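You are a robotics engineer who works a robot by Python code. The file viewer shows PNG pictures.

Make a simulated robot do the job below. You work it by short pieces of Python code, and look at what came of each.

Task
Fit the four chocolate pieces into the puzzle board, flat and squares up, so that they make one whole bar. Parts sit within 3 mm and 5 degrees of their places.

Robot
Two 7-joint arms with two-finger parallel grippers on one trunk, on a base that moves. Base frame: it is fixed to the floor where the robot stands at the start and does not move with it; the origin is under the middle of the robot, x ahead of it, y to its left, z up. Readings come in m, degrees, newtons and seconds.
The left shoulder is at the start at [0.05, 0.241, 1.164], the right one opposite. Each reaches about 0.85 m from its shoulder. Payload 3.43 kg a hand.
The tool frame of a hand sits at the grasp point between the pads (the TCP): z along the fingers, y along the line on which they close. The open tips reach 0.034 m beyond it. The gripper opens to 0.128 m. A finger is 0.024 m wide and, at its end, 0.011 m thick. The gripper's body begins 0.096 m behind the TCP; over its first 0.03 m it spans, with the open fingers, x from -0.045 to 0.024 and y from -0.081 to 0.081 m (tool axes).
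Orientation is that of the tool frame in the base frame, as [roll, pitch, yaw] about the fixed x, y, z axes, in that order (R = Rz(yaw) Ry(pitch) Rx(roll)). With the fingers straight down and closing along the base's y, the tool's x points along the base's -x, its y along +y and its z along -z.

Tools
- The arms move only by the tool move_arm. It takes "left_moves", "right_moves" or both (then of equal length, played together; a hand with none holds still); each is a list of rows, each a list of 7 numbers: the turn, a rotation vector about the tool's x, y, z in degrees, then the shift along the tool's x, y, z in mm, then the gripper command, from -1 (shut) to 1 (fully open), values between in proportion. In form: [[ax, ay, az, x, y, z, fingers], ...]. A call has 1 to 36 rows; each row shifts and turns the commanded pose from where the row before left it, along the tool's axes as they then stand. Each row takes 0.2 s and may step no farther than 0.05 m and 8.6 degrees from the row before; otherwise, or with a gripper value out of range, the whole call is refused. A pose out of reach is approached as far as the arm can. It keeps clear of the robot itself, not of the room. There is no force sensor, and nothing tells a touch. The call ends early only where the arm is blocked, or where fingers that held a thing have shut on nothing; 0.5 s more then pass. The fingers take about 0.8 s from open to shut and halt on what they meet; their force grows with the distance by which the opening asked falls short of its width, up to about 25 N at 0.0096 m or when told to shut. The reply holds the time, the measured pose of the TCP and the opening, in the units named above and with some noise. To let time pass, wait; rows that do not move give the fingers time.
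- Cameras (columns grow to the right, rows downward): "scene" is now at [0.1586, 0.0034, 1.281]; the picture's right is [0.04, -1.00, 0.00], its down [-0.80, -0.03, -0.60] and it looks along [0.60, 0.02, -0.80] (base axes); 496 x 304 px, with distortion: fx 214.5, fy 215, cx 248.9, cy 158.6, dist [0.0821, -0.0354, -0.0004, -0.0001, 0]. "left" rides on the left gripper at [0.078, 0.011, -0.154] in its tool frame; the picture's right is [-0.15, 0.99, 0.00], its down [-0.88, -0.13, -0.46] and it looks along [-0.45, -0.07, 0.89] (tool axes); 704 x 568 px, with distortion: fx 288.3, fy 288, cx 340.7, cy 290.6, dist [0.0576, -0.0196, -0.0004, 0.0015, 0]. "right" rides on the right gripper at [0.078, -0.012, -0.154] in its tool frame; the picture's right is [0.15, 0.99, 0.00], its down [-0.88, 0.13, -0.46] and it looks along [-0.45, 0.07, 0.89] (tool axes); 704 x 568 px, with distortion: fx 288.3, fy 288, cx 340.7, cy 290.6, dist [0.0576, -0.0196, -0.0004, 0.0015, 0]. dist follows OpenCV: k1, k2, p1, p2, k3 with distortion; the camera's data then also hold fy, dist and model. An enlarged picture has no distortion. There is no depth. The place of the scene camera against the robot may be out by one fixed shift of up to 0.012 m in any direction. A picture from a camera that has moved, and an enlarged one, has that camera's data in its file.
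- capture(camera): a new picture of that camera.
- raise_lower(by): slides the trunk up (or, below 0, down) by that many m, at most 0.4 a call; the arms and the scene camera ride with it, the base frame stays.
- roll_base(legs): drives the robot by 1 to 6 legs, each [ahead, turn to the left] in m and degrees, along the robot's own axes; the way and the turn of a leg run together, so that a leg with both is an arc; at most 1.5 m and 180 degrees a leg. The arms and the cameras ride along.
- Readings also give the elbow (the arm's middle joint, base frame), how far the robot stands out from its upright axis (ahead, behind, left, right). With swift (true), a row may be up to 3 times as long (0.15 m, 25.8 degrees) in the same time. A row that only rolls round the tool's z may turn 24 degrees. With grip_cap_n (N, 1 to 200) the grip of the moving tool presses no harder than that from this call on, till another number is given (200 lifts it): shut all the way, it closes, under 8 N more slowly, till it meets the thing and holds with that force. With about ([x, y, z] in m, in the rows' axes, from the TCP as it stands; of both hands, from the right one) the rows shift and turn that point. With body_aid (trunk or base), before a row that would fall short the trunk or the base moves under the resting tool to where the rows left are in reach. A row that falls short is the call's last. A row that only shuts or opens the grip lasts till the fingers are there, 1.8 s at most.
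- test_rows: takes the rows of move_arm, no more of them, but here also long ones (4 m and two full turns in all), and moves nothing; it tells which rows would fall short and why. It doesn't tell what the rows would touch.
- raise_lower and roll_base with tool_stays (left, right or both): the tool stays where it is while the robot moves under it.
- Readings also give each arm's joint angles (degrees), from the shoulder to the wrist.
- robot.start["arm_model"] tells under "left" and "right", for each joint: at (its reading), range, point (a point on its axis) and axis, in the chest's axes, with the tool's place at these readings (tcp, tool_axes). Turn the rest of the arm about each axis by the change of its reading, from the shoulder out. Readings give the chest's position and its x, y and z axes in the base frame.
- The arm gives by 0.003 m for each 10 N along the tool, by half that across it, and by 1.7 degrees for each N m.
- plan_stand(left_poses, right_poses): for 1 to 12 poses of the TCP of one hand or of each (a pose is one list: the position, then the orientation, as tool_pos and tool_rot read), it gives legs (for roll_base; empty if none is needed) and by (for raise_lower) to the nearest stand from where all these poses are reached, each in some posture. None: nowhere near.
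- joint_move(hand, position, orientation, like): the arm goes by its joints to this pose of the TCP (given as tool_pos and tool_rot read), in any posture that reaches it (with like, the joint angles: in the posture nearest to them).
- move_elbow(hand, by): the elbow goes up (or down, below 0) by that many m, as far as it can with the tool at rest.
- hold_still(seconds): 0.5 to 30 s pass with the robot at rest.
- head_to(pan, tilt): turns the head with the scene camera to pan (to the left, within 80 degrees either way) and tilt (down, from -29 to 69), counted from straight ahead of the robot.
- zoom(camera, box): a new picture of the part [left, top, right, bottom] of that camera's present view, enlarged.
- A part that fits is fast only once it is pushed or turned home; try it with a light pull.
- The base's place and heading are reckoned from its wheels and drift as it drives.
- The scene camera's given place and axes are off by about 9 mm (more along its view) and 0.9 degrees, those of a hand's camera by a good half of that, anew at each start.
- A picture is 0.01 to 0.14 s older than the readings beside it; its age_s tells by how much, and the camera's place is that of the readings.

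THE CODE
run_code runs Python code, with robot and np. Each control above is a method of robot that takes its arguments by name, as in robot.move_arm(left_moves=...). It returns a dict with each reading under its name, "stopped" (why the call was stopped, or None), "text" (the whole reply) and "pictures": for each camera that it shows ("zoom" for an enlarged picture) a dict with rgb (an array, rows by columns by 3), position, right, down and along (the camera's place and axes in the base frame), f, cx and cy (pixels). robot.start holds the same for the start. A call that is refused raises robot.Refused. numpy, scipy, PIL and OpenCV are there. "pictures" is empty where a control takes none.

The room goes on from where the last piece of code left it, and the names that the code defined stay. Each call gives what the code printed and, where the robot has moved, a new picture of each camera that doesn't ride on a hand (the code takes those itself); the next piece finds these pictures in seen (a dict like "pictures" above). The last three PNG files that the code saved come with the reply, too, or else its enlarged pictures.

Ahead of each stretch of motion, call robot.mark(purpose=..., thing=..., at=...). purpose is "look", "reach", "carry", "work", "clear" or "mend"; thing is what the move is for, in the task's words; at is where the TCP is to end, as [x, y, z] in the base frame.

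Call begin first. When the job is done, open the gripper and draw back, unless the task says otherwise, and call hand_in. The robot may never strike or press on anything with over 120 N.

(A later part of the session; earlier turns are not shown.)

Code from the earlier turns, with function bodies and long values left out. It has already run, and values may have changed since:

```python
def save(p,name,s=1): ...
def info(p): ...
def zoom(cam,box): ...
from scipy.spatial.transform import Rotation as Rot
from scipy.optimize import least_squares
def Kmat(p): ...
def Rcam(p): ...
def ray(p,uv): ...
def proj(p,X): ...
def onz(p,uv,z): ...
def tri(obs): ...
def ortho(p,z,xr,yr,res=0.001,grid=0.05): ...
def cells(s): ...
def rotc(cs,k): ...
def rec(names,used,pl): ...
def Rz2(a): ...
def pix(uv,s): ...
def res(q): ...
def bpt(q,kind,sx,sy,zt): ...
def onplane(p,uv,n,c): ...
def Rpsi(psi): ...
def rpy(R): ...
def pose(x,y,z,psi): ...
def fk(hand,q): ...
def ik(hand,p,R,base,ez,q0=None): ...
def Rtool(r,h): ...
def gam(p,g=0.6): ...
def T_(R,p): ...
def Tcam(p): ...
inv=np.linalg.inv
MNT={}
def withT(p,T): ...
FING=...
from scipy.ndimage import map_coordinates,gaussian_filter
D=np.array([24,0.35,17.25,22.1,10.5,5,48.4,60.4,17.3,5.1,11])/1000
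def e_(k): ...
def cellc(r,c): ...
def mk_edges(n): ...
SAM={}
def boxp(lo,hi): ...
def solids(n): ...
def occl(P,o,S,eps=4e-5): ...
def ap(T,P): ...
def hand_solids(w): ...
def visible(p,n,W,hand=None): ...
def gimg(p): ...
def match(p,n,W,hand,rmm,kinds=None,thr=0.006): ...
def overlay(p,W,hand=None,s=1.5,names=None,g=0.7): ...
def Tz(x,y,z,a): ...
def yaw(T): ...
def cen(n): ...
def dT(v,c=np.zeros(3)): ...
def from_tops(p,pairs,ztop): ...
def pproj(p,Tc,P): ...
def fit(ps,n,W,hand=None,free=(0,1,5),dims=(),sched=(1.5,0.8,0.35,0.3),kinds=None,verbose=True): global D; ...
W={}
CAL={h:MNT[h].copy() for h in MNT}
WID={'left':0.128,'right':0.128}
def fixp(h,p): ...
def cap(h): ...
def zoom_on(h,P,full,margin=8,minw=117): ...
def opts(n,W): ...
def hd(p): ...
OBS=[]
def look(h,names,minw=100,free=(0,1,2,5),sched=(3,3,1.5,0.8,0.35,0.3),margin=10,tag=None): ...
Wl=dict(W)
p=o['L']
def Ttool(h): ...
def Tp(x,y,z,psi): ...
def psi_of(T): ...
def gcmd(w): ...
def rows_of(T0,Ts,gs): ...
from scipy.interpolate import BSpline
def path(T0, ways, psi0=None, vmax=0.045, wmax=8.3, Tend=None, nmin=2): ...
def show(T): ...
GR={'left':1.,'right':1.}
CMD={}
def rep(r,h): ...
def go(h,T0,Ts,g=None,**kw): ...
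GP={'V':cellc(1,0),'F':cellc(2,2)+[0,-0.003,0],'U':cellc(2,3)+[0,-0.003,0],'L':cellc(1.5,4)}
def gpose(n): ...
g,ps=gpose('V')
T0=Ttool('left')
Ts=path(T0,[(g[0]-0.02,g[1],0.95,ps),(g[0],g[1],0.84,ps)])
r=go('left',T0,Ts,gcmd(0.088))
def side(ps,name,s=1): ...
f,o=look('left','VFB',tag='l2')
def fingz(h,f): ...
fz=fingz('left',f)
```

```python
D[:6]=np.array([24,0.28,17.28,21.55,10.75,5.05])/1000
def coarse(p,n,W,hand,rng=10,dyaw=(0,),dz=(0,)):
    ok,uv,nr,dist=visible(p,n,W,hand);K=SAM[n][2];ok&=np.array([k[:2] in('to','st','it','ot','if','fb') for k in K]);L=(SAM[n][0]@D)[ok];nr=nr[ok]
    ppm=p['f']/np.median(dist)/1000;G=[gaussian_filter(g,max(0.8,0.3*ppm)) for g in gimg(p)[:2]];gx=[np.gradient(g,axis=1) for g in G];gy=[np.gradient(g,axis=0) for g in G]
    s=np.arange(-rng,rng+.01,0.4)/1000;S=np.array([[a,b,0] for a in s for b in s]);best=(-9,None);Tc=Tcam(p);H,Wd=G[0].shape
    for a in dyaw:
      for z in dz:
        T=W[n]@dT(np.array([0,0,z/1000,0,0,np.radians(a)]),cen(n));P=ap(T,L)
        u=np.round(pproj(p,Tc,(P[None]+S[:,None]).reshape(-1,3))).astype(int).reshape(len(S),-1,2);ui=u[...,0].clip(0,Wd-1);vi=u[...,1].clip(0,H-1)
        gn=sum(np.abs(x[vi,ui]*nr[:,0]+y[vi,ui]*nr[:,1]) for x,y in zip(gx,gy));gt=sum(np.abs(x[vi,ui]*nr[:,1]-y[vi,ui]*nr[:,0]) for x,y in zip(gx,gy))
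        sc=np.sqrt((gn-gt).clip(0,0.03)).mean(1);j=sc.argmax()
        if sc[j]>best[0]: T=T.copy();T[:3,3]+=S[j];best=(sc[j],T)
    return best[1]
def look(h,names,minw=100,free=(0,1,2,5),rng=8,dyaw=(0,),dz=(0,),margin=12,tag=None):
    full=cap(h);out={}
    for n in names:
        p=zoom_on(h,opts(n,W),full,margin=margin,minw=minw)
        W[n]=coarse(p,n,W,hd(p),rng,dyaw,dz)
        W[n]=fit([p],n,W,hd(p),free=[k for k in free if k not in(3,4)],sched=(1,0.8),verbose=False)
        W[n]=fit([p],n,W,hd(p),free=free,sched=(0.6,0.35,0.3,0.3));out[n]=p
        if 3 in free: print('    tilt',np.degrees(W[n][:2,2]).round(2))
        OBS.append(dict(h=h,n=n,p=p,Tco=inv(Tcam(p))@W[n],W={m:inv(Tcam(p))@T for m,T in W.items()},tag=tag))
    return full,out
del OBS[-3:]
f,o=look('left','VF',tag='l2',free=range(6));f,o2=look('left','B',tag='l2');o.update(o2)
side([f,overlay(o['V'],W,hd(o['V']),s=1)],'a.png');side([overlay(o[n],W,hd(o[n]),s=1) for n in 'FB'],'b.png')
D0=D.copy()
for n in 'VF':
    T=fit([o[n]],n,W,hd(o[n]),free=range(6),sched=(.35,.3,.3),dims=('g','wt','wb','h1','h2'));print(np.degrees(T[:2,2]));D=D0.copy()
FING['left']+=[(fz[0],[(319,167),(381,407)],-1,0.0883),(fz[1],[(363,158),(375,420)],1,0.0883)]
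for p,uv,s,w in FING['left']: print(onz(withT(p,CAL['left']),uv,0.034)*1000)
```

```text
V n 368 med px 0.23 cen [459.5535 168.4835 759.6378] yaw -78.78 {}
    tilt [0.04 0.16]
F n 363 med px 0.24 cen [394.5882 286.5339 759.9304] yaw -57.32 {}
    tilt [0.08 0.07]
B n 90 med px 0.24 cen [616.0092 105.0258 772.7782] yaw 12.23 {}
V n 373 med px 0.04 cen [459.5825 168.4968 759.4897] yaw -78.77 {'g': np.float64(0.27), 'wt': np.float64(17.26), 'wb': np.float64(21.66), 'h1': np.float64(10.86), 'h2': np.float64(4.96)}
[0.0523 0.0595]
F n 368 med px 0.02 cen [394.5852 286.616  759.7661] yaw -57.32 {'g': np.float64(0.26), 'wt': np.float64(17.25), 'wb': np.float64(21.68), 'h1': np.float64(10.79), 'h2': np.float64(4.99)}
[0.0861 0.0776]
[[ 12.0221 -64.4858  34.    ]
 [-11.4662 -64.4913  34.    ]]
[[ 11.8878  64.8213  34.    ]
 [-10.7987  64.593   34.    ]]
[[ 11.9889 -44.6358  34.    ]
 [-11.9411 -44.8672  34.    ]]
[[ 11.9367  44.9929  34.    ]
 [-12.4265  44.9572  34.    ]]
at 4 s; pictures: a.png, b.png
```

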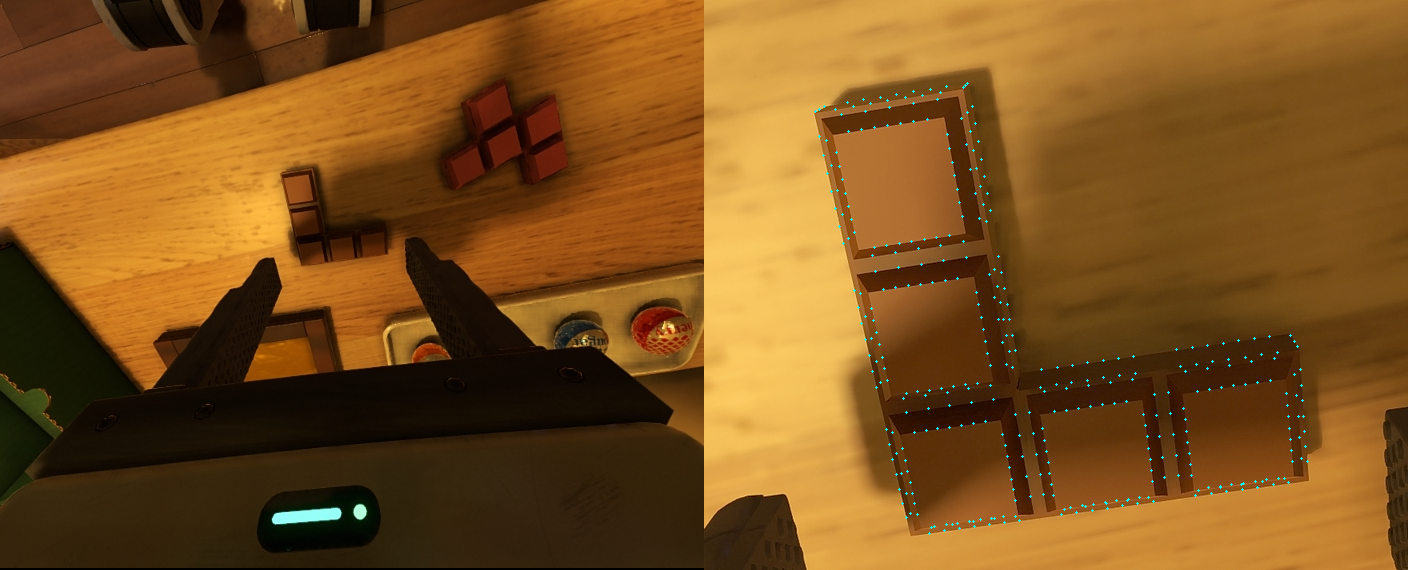

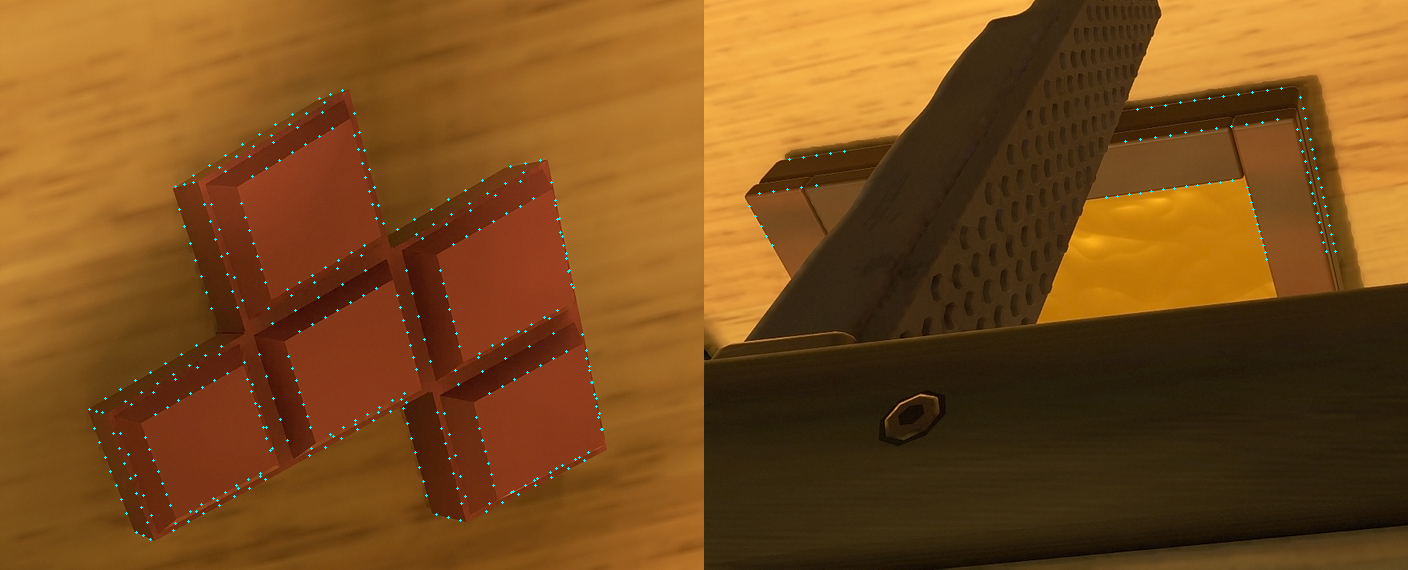

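```python
D[:6]=np.array([24,0.26,17.25,21.67,10.82,4.98])/1000
W['V']=fit([o['V']],'V',W,hd(o['V']),free=range(6),sched=(.35,.3,.3))
g,ps=gpose('V');zt=ap(W['V'],cen('V'))[2];T0=Ttool('left')
Ts=path(T0,[(g[0],g[1],0.825,ps),(g[0],g[1],zt+0.034+0.0055,ps)],vmax=0.02);print(len(Ts))
r=go('left',T0,Ts)
f,o=look('left','VF',tag='l3',free=range(6),rng=4)
def rel(n,p):
    T=inv(W[n])@p['Tt'];tip=ap(T,[0,0,0.034]);print('tip mid in piece frame - GP',((tip-GP[n])*1000).round(2),'psi %.2f'%psi_of(T),'tilt',np.degrees(T[:2,2]).round(2));return T
rel('V',f)
side([f,overlay(o['V'],W,hd(o['V']),s=1)],'a.png')
```

```text
V n 367 med px 0.03 cen [459.5897 168.4986 759.5061] yaw -78.77 {}
4
t 4.8 stopped None w 0.0884 q [81.7, 34.8, -104.0, 111.6, -103.8, 75.8, -97.0] elbow [0.3613, 0.4481, 1.1198] chest [0.1064, 0.006, 1.165]
 cmd  [471.84 180.72 799.01] psi 11.23 zaxis(deg) [0. 0.]
 meas [469.87 182.55 805.86] psi 11.28 zaxis(deg) [0.08 0.51] [0.4707, 0.1805, 0.8058]
V n 145 med px 0.70 cen [463.5633 170.73   759.0546] yaw -79.20 {}
    tilt [ 0.94 -0.86]
F n 338 med px 0.05 cen [393.7424 287.086  760.6229] yaw -57.29 {}
    tilt [ 0.05 -0.06]
tip mid in piece frame - GP [-1.34 -6.05 12.72] psi 90.48 tilt [0.53 0.94]
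at 5 s; pictures: scene, a.png
```

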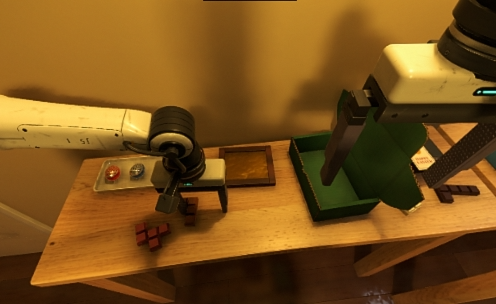

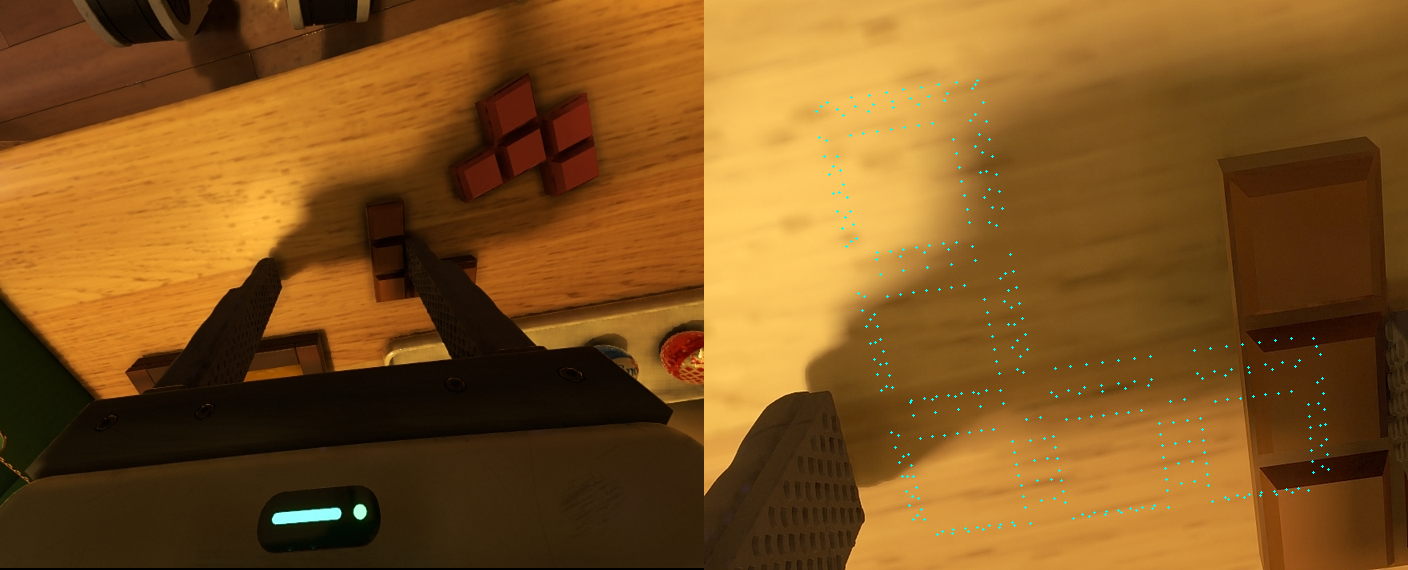

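```python
print(r['text'])
del OBS[-2]
W['V']=from_tops(f,[((0,2),(387,221)),((0,1),(391,256))],0.776)
f,o=look('left','V',tag='l3b',free=range(6),rng=6,dyaw=(-6,-4,-2,0,2,4,6),margin=20)
rel('V',f)
side([gam(o['V'],0.6),overlay(o['V'],W,hd(o['V']),s=1)],'a.png')
zs=zoom('scene',[140,180,240,245]);save({'rgb':gam(zs,0.7)},'b.png',2.5)
```

```text
time: 4.8
left_tool_pos: [0.4707, 0.1805, 0.8058]
left_tool_rot: [179.6, 0.1, -168.7]
left_gripper_width: 0.0884
left_joint angles: [81.7, 34.8, -104.0, 111.6, -103.8, 75.8, -97.0]
left_elbow: [0.3613, 0.4481, 1.1198]
right_tool_pos: [0.4578, -0.117, 1.037]
right_tool_rot: [179.8, 0.1, -172.0]
right_gripper_width: 0.1278
right_joint angles: [82.9, 42.7, -58.5, 126.6, -77.8, 114.3, -95.0]
right_elbow: [0.4536, -0.3906, 1.1471]
left joints allow a turn about the tool's z of: [70.0, -290.0]
trunk travel left (down, up): [-0.336, 0.065]
robot x, y, heading: [0.1037, 0.0043, 7.8]
stands out: [0.43, 0.28, 0.466, 0.509]
chest position: [0.1064, 0.006, 1.165]
chest axes: [[0.9907, 0.1363, 0.0008], [-0.1363, 0.9907, 0.0003], [-0.0007, -0.0004, 1.0]]
head pan, tilt: [2.2, 53.3]
V n 231 med px 0.10 cen [468.7841 231.5193 760.3852] yaw -78.61 {}
    tilt [ 0.02 -0.11]
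tip mid in piece frame - GP [ 57.51 -22.89  11.57] psi 89.90 tilt [-0.37  0.18]
at 5 s; pictures: a.png, b.png
```

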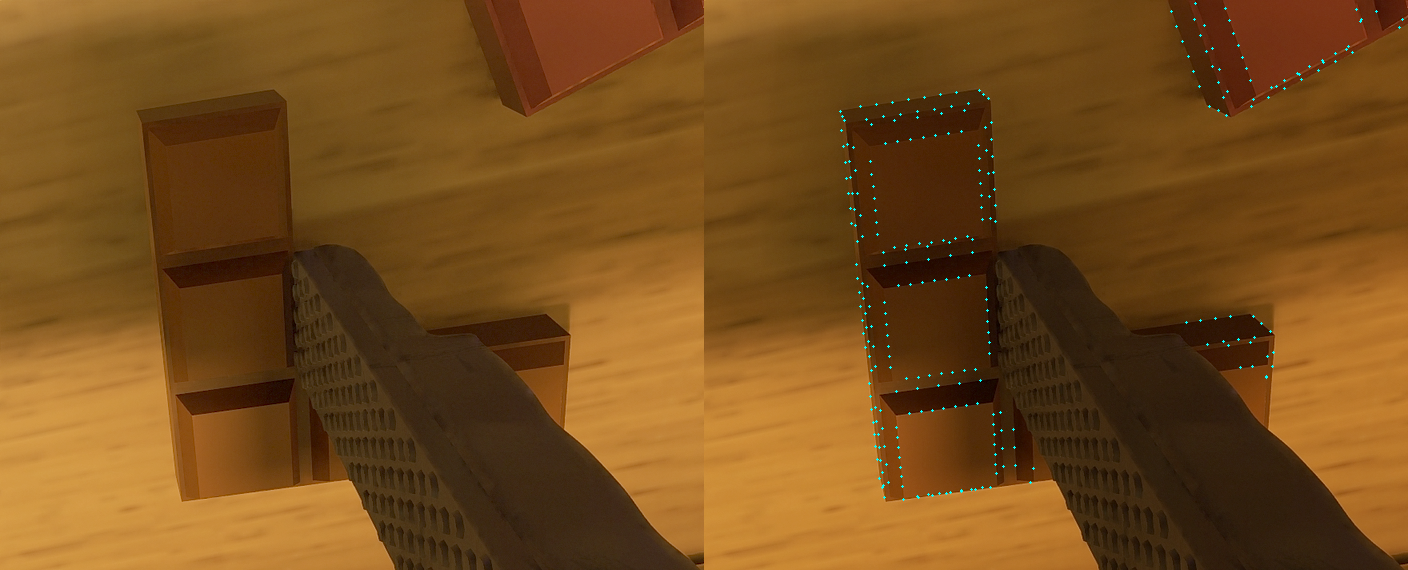

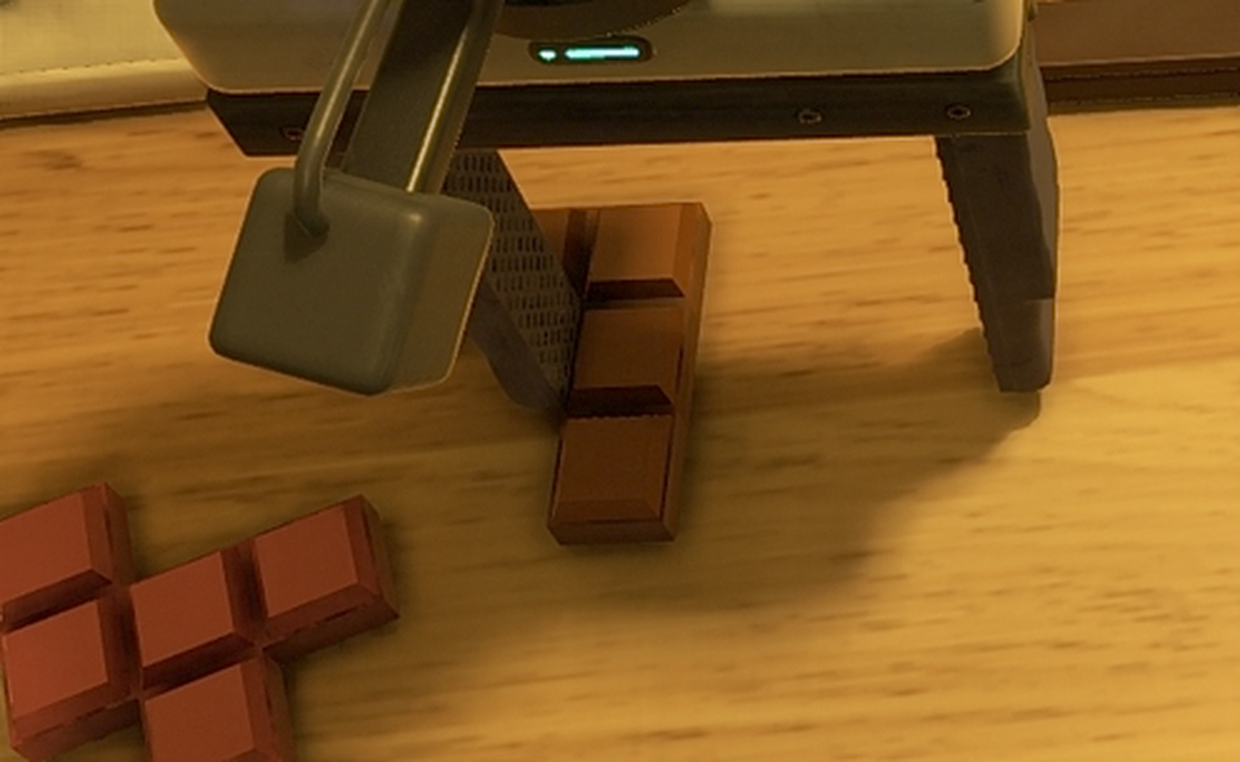

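```python
g,ps=gpose('V');print(g,ps);T0=CMD['left'];c=T0[:3,3]
Ts=path(T0,[(c[0],c[1],0.83,ps),(c[0],c[1]+0.005,0.838,ps),(g[0],g[1],0.838,ps),(g[0],g[1],0.818,ps)],vmax=0.025);print(len(Ts))
robot.mark(purpose='mend',thing='brown chocolate piece',at=[float(g[0]),float(g[1]),0.80])
r=go('left',T0,Ts)
f,o=look('left','VF',tag='l4',free=range(6),rng=6)
rel('V',f)
side([f,overlay(o['V'],W,hd(o['V']),s=1)],'a.png')
```

```text
[0.481  0.2438 0.7604] 11.385588290449292
6
t 6.3 stopped None w 0.0883 q [83.4, 45.7, -102.7, 112.7, -101.0, 75.6, -107.7] elbow [0.3232, 0.4903, 1.1342] chest [0.1062, 0.0079, 1.1655]
 cmd  [481.01 243.77 818.  ] psi 11.39 zaxis(deg) [0. 0.]
 meas [476.39 243.99 821.2 ] psi 11.09 zaxis(deg) [-0.14 -0.27] [0.4777, 0.245, 0.8205]
V n 366 med px 0.07 cen [467.4675 230.7822 759.5989] yaw -78.97 {}
    tilt [0.15 0.01]
F n 367 med px 0.12 cen [392.0454 286.0585 759.9366] yaw -57.44 {}
    tilt [ 0.17 -0.05]
tip mid in piece frame - GP [-1.52 -3.29 27.63] psi 90.06 tilt [ 0.26 -0.04]
at 6 s; pictures: scene, a.png
```

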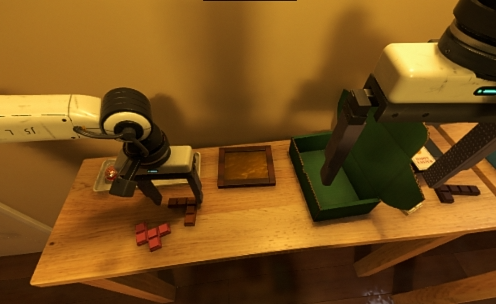

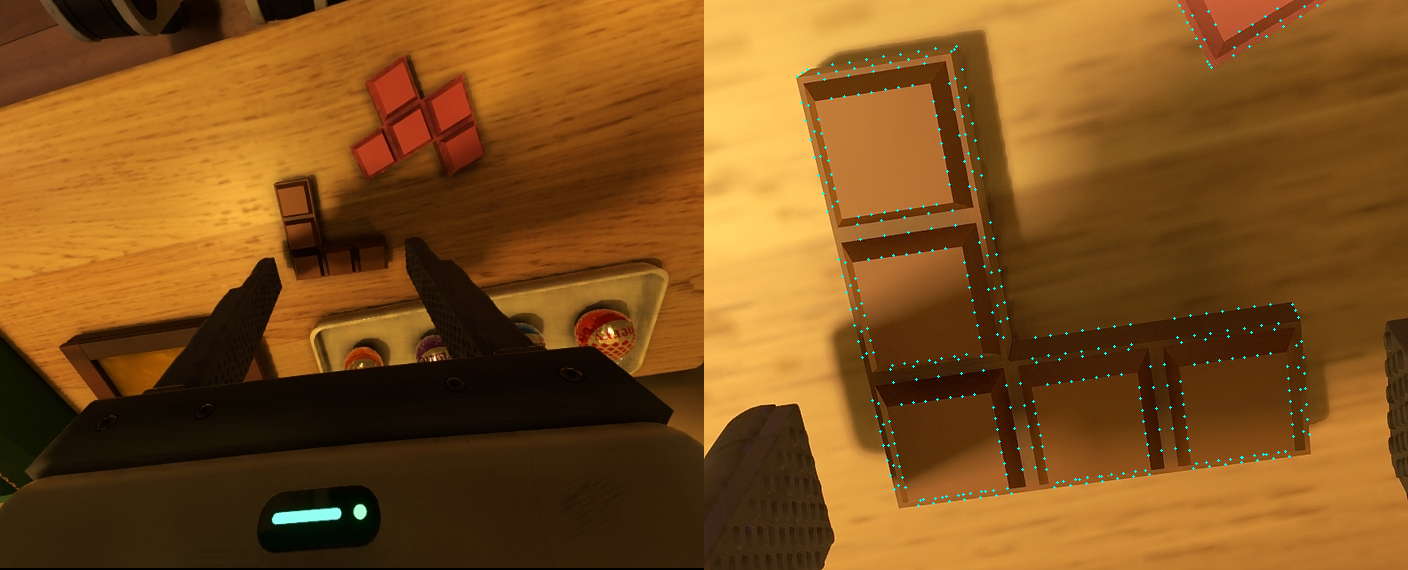

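```python
def level(T,c=np.zeros(3)):
    p=ap(T,c);R=Rot.from_euler('z',yaw(T),degrees=True).as_matrix();return T_(R,p-R@c)
def true_hand(f,n,Tref=None):
    Tref=level(W[n],cen(n)) if Tref is None else Tref
    return Tref@inv(W[n])@f['Tt'],Tref
T0,Tv=true_hand(f,'V');print(show(T0));g=ap(Tv,GP['V']);ps=yaw(Tv)+90
Ts=path(T0,[(g[0],g[1],0.812,ps),(g[0],g[1],g[2]+0.034+0.0055,ps)],vmax=0.015);print(len(Ts))
robot.mark(purpose='reach',thing='brown chocolate piece',at=[float(v) for v in Ts[-1][:3,3]])
r=go('left',T0,Ts)
f,o=look('left','VF',tag='l5',free=range(6),rng=5)
rel('V',f)
side([f,overlay(o['V'],W,hd(o['V']),s=1)],'a.png')
```

```text
[476.23 243.97 821.22] psi 11.09 zaxis(deg) [ 0.01 -0.26]
3
t 7.3 stopped None w 0.0883 q [81.0, 44.3, -103.7, 110.2, -103.2, 73.6, -108.1] elbow [0.3236, 0.4838, 1.1233] chest [0.1062, 0.008, 1.1655]
 cmd  [479.76 242.96 799.1 ] psi 11.03 zaxis(deg) [0. 0.]
 meas [481.08 244.21 799.  ] psi 11.21 zaxis(deg) [-0.21 -0.21] [0.4826, 0.2438, 0.7984]
V n 350 med px 0.12 cen [468.7011 231.3662 760.27  ] yaw -78.88 {}
    tilt [0.19 0.03]
F n 374 med px 0.07 cen [393.2021 286.5069 760.5578] yaw -57.36 {}
    tilt [0.14 0.  ]
tip mid in piece frame - GP [-0.52  0.06  4.77] psi 90.09 tilt [ 0.17 -0.06]
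at 7 s; pictures: scene, a.png
```

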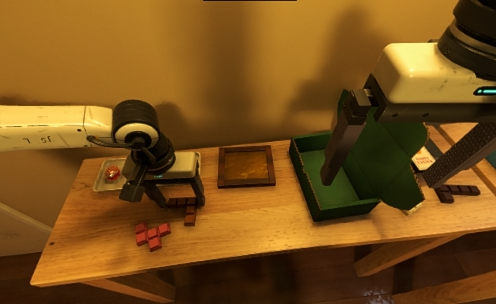

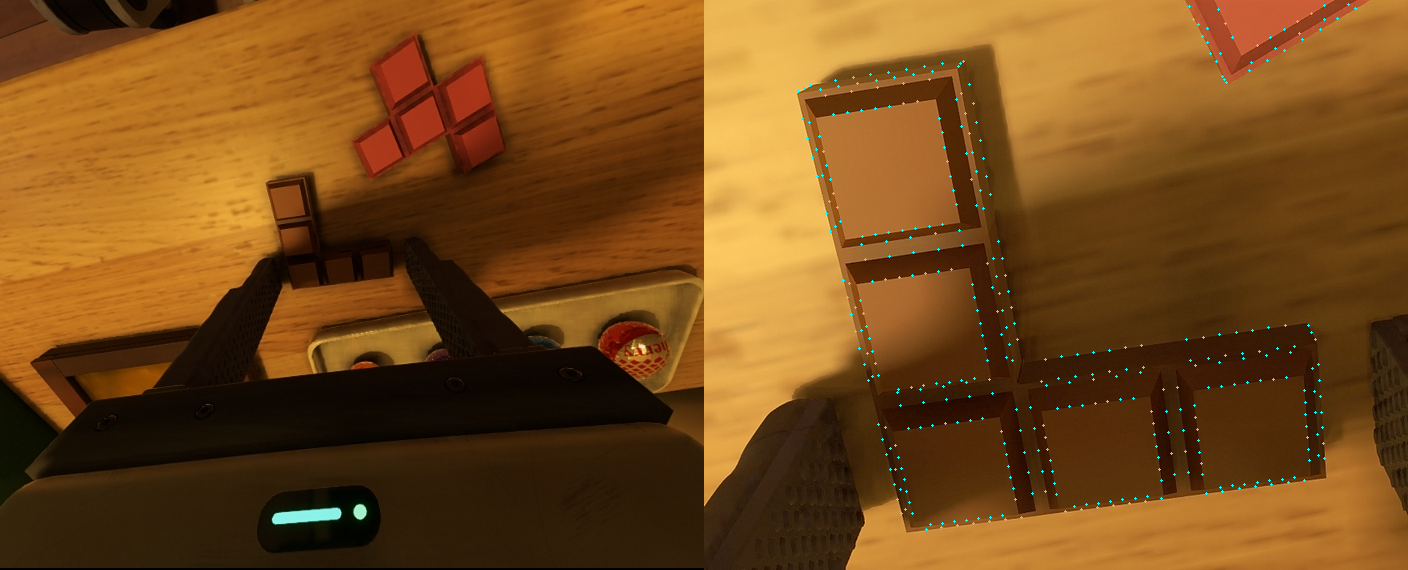

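```python
def grip(h,g,**kw):
    r=robot.move_arm(**{h+'_moves':[[0,0,0,0,0,0,float(g)]]},**kw);GR[h]=float(g);rep(r,h);return r
REF={'F':level(W['F'],cen('F'))}
Tv_table=W['V'].copy()
r=grip('left',-1,grip_cap_n=12)
f,o=look('left','VF',tag='l6',free=range(6),rng=4)
rel('V',f);print(show(true_hand(f,'F',REF['F'])[0]))
side([f,overlay(o['V'],W,hd(o['V']),s=1)],'a.png')
```

```text
t 9.5 stopped None w 0.0708 q [81.0, 44.0, -103.8, 110.1, -103.4, 73.9, -107.7] elbow [0.3265, 0.4829, 1.1235] chest [0.1062, 0.0079, 1.1655]
 cmd  [479.76 242.96 799.1 ] psi 11.03 zaxis(deg) [0. 0.]
 meas [482.14 244.15 799.55] psi 11.16 zaxis(deg) [-0.26  0.12] [0.4826, 0.2433, 0.7982]
V n 326 med px 0.12 cen [469.6006 232.0538 761.1733] yaw -78.96 {}
    tilt [0.24 0.03]
F n 369 med px 0.08 cen [394.3026 287.1468 761.5116] yaw -57.48 {}
    tilt [0.18 0.01]
tip mid in piece frame - GP [0.03 0.07 4.43] psi 90.12 tilt [-0.15  0.  ]
[481.01 243.69 798.86] psi 11.29 zaxis(deg) [-0.08  0.13]
at 10 s; pictures: scene, a.png
```

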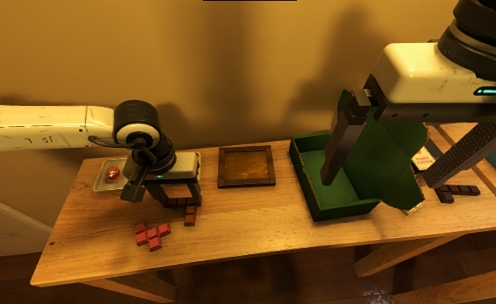

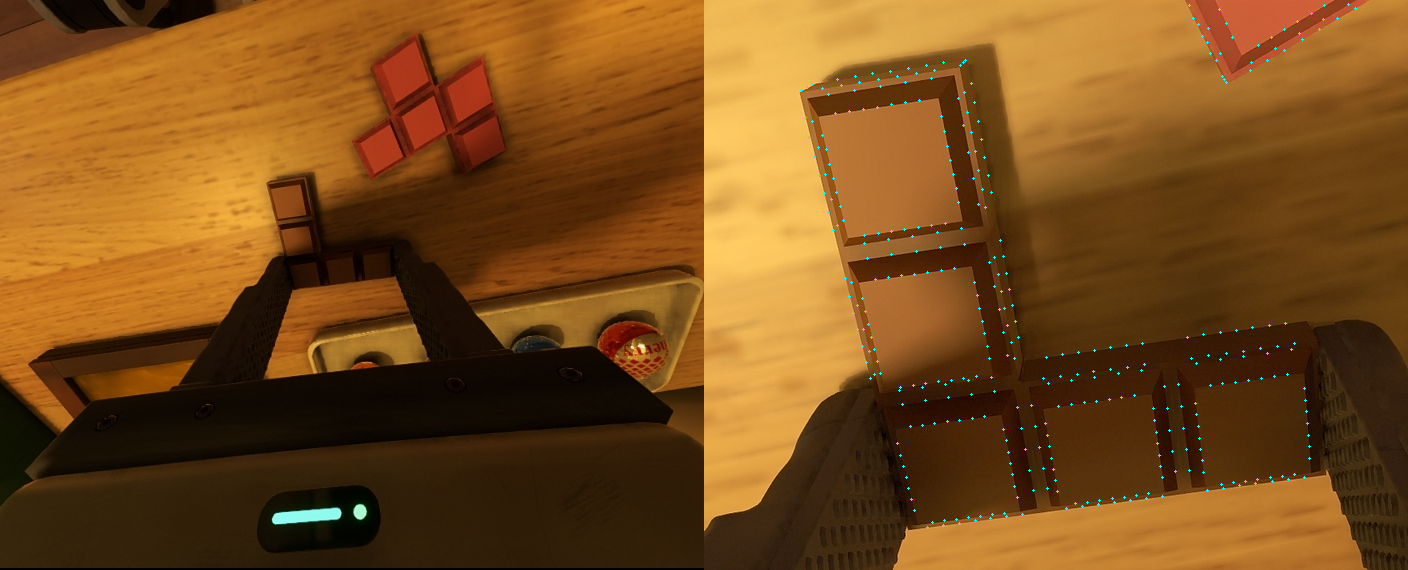

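```python
HOLD={'V':inv(f['Tt'])@W['V']}
REF['B']=Tz(0.615,0.105,0.7715,12.2);W['B']=REF['B'].copy()
T0,_=true_hand(f,'F',REF['F']);T0=Tp(*T0[:3,3],psi_of(T0))
Tg=REF['B']@inv(HOLD['V']);g=Tg[:3,3];ps=psi_of(Tg);c=T0[:3,3];print(show(Tg))
Ts=path(T0,[(c[0],c[1],0.865,14),(0.54,0.175,0.875,70),(g[0]-0.005,g[1],0.868,ps),(g[0],g[1],g[2]+0.022,ps)],vmax=0.03);print(len(Ts))
robot.mark(purpose='carry',thing='brown chocolate piece',at=[float(v) for v in g])
r=go('left',T0,Ts)
W['V']=Ttool('left')@HOLD['V']
f,o=look('left','VB',tag='l7',free=range(6),rng=6)
rel('V',f)
side([f,overlay(o['V'],W,hd(o['V']),s=1)],'a.png');side([overlay(o['B'],W,hd(o['B']),s=2)],'b.png')
```

```text
[616.69 154.54 809.93] psi 102.32 zaxis(deg) [-0.15 -0.03]
14
t 12.7 stopped None w 0.0708 q [82.5, 17.4, -96.2, 73.7, -94.7, 79.9, -28.4] elbow [0.4109, 0.3668, 1.1199] chest [0.1073, 0.0074, 1.1629]
 cmd  [616.69 154.54 831.93] psi 102.32 zaxis(deg) [0. 0.]
 meas [616.52 156.28 832.14] psi 102.10 zaxis(deg) [ 0.16 -0.11] [0.6177, 0.1557, 0.832]
V n 325 med px 0.12 cen [628.9974 144.0535 793.8258] yaw 11.98 {}
    tilt [-0.31  0.06]
B n 200 med px 0.43 cen [614.6864 104.9073 773.5831] yaw 11.94 {}
    tilt [-2.19  0.07]
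tip mid in piece frame - GP [0.03 0.06 4.39] psi 90.12 tilt [-0.15 -0.02]
at 13 s; pictures: scene, a.png, b.png
```

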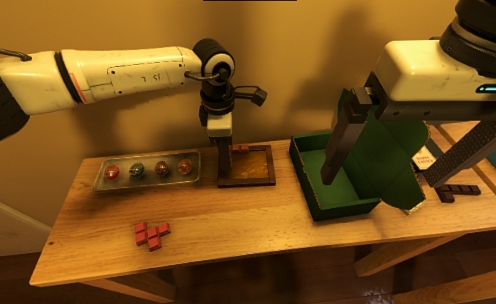

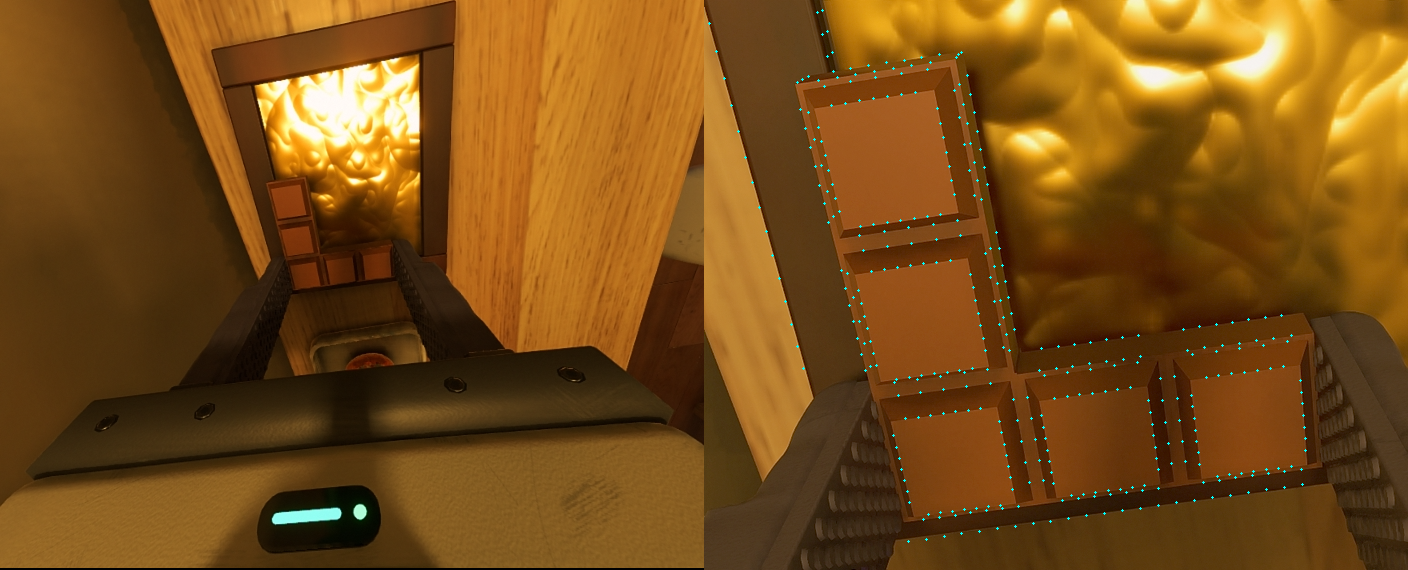

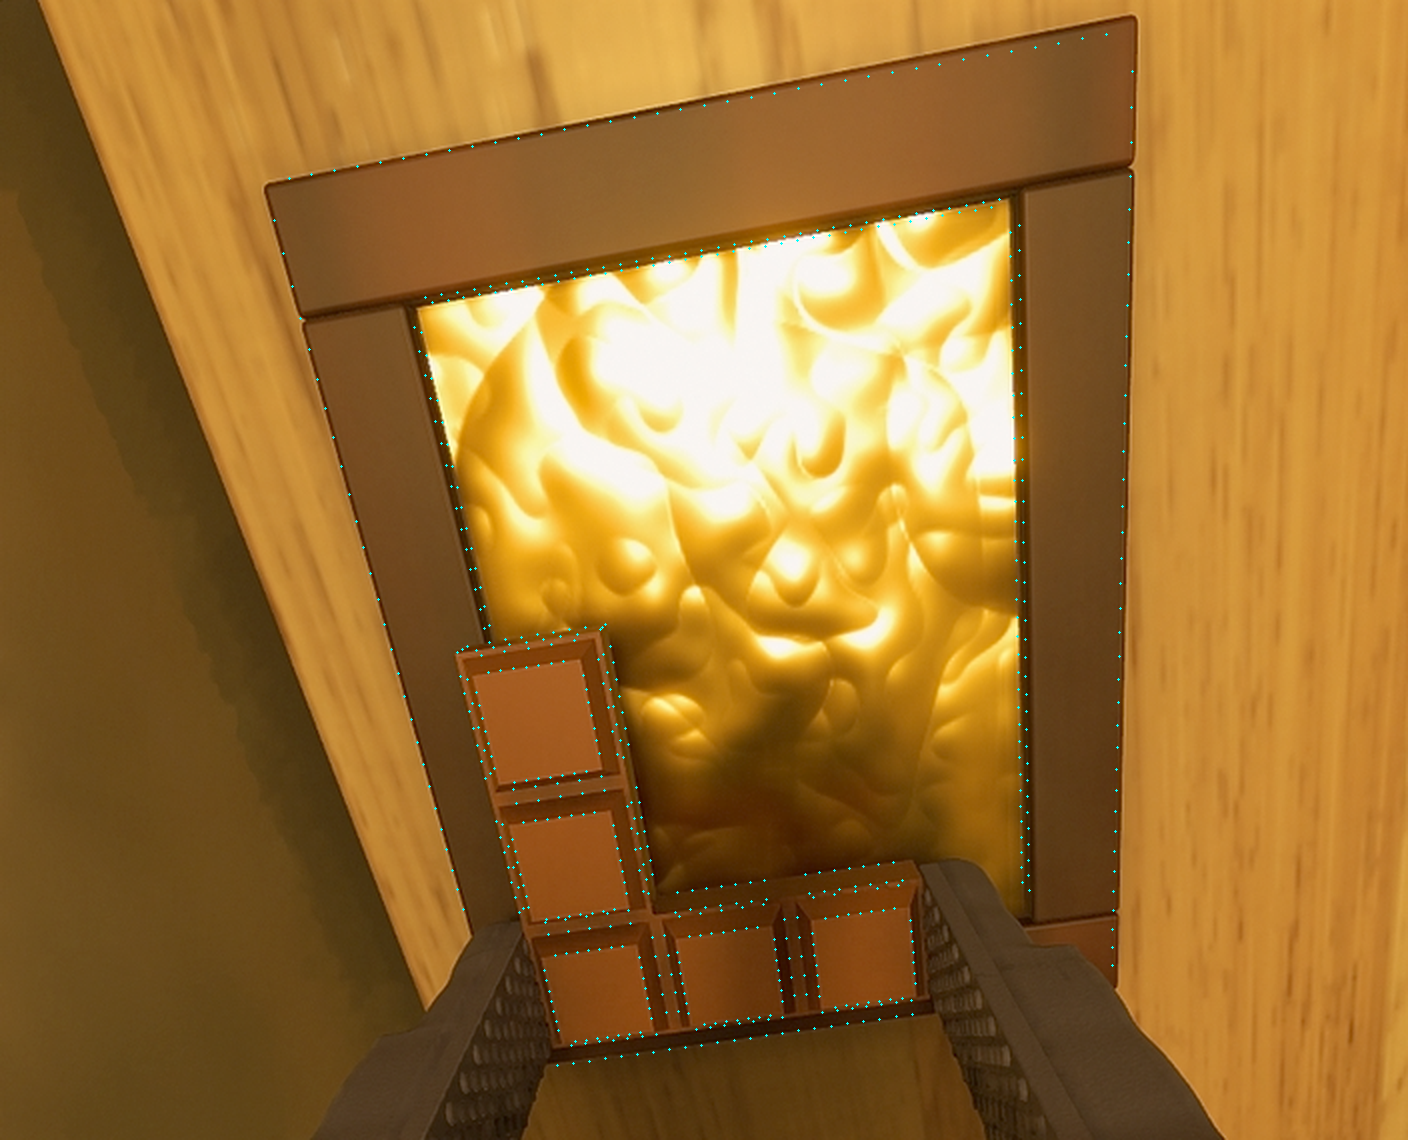

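```python
OBS.pop();W['B']=level(W['B'])
def zb(h,f,x,y,half=0.018): return zoom_on(h,ap(W['B'],[[x+a*half,y+b*half,0.005] for a in(1,-1) for b in(1,-1)]),f,minw=100,margin=2)
ZB=[zb('left',f,0.055,-0.064),zb('left',f,-0.052,-0.064),zb('left',f,-0.052,0.055),zb('left',f,0.052,0.0),zb('left',f,-0.052,0.0),zb('left',f,0,-0.064),zb('left',f,0.02,0.07)]
side([gam(p,0.7) for p in ZB[:2]],'a.png',1);side([gam(p,0.6) for p in ZB[2:4]],'b.png')
sB=zoom('scene',[205,135,288,195]);save({'rgb':gam(sB,0.6)},'c.png',3)
```

```text
at 13 s; pictures: a.png, b.png, c.png
```

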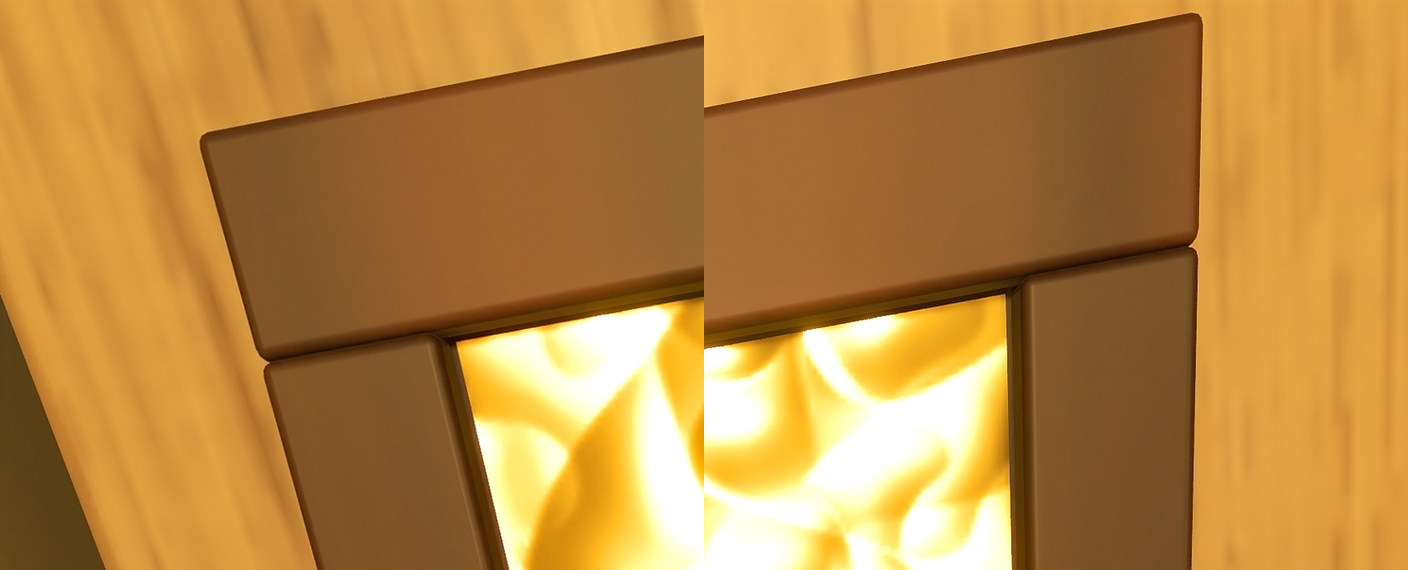

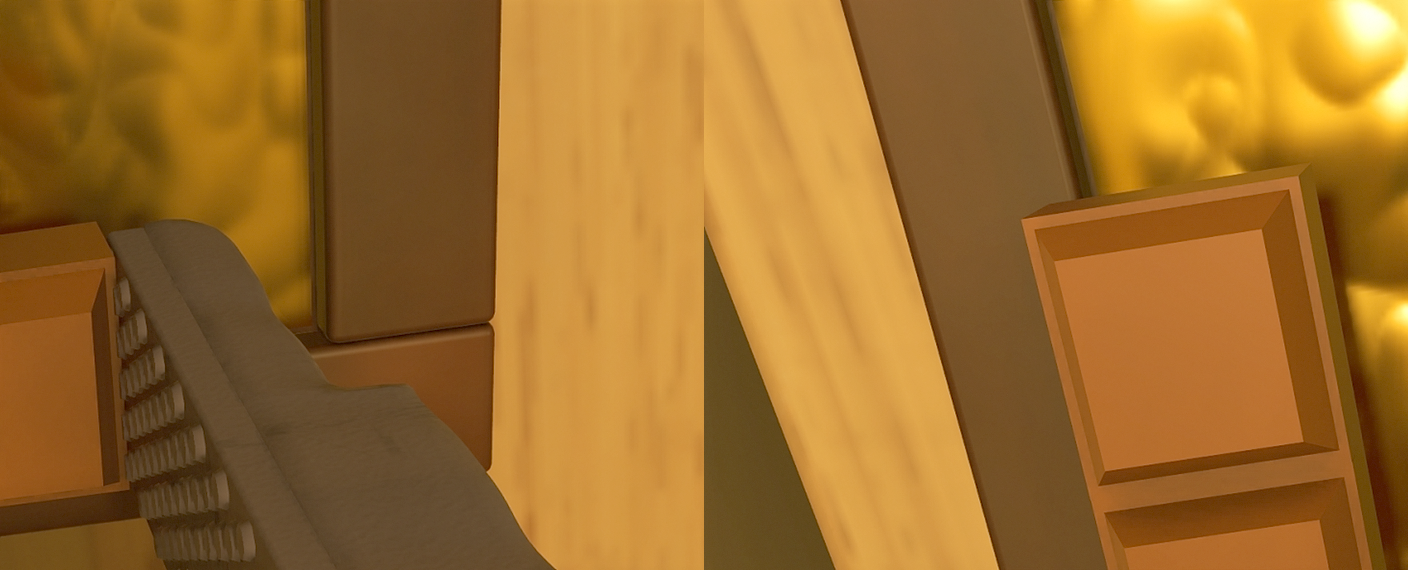

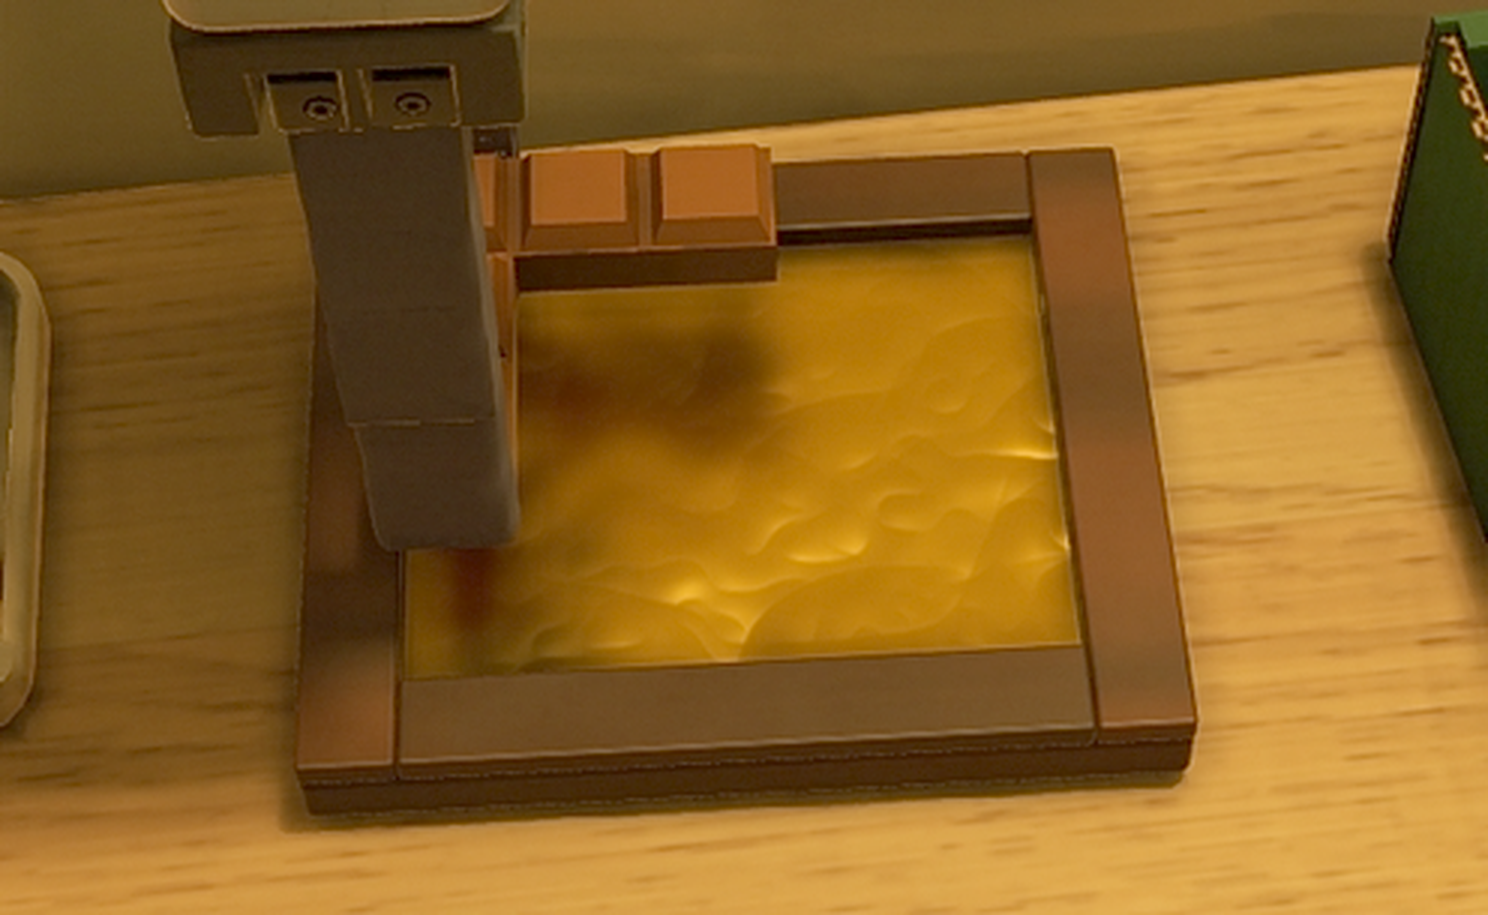

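```python
pts=[(0,'f',1,-1,(457,342)),(0,'n',1,-1,(268,361)),(0,'o',1,-1,(198,133)),(1,'f',-1,-1,(301,295)),(1,'n',-1,-1,(487,246)),(1,'o',-1,-1,(499,11)),(2,'f',-1,1,(310,326)),(2,'n',-1,1,(490,322)),(2,'o',-1,1,(491,470))]
for i,k,sx,sy,uv in pts:
    X=onz(ZB[i],[uv],0.772 if k=='f' else 0.776)[0];print(k,sx,sy,(ap(inv(W['B']),X)*1000).round(2))
DK=['p','g','wt','wb','h1','h2','c','cf','w','hr','hb','rb']
D=np.r_[D[:6],np.array([0.5,-0.3,18,4.8,12,0.7])/1000]
_mk=mk_edges
def mk_edges(n):
    if n!='B': return _mk(n)
    E=[];O=np.zeros(len(DK));cs=[(1,1),(1,-1),(-1,-1),(-1,1)];c=e_('c');w=e_('w');zt=e_('hr')-e_('rb')
    def V(s,ox,oy,z): return np.array([s[0]*(2*e_('p')+ox),s[1]*(2.5*e_('p')+oy),z])
    for i in range(4):
        a,b=cs[i],cs[(i+1)%4]
        E.append(('if%d'%i,V(a,e_('cf'),e_('cf'),O),V(b,e_('cf'),e_('cf'),O),50))
        E.append(('ot%d'%i,V(a,c+w,c+w,zt),V(b,c+w,c+w,zt),70))
    return E
_solids=solids
def solids(n):
    global D
    if n=='B':
        p=D[0];c,cf,w,hr,hb,rb=D[6:];hx,hy=2*p+c,2.5*p+c;X,Y=hx+w,hy+w;hr=hr-rb
        return [boxp([-X,-Y,-hb],[X,Y,0]),boxp([hx,-Y,-hb],[X,Y,hr]),boxp([-X,-Y,-hb],[-hx,Y,hr]),boxp([-X,hy,-hb],[X,Y,hr]),boxp([-X,-Y,-hb],[X,-hy,hr])]
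    Ds=D;D=D[:11]
    try: return _solids(n)
    finally: D=Ds
def mk_sam():
  for n in 'VFULB':
    A=[];Dd=[];K=[]
    for kind,a,b,m in mk_edges(n):
        for t in np.linspace(0.15 if m<20 else 0.03,0.85 if m<20 else 0.97,m): A.append(a+(b-a)*t);Dd.append(b-a);K.append(kind)
    SAM[n]=(np.array(A),np.array(Dd),np.array(K))
mk_sam()
def rs(q):
    T=Tz(*q[:3],q[3]);out=[]
    for i,k,sx,sy,uv in pts:
        c,cf,w=q[4:7];L={'f':[sx*(.048+cf),sy*(.06+cf),0],'n':[sx*(.048+c+w-0.0005),sy*(.06+c),0.004],'o':[sx*(.048+c+w),sy*(.06+c+w),0.004]}[k]
        out.append(proj(ZB[i],ap(T,L))[0]-uv)
    return np.ravel(out)
oo=least_squares(rs,[0.615,0.105,0.772,12,0.0005,0,0.018],x_scale=[1e-3]*3+[1]+[1e-3]*3);print(oo.x*1000,oo.fun.round(1))
W['B']=Tz(*oo.x[:4]);D[6:9]=oo.x[4:7]
for free in((0,1,2,5),range(6)):
    T=fit(ZB,'B',W,hd(f),free=free,sched=(.5,.35,.3,.3),dims=('cf','w'));print(np.degrees(T[:2,2]))
W['B']=T
side([overlay(o['B'],W,hd(o['B']),s=2)],'b.png')
```

```text
f 1 -1 [ 48.88 -60.68  -1.58]
n 1 -1 [ 66.61 -61.16   2.42]
o 1 -1 [ 67.36 -79.06   2.42]
f -1 -1 [-48.3  -61.04  -1.58]
n -1 -1 [-66.09 -61.65   2.42]
o -1 -1 [-66.78 -79.6    2.42]
f -1 1 [-48.39  60.16  -1.58]
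n -1 1 [-66.5   60.85   2.42]
o -1 1 [-66.96  78.36   2.42]
[  614.8998   104.4781   773.6715 12107.2401     0.6753     0.1247
    17.7373] [ 0.6 -0.7 -1.5 -0.7  0.5 -0.8 -0.8  0.5  0.6  0.1 -1.9  1.5  1.7 -0.1
  0.1 -1.4  1.   1.6]
B n 361 med px 0.27 cen [614.8872 104.5128 772.6601] yaw 12.20 {'cf': np.float64(0.42), 'w': np.float64(18.05)}
[0. 0.]
B n 362 med px 0.12 cen [614.9418 104.513  774.6741] yaw 12.17 {'cf': np.float64(-0.03), 'w': np.float64(17.39)}
[0.0962 0.5059]
at 13 s; pictures: b.png
```

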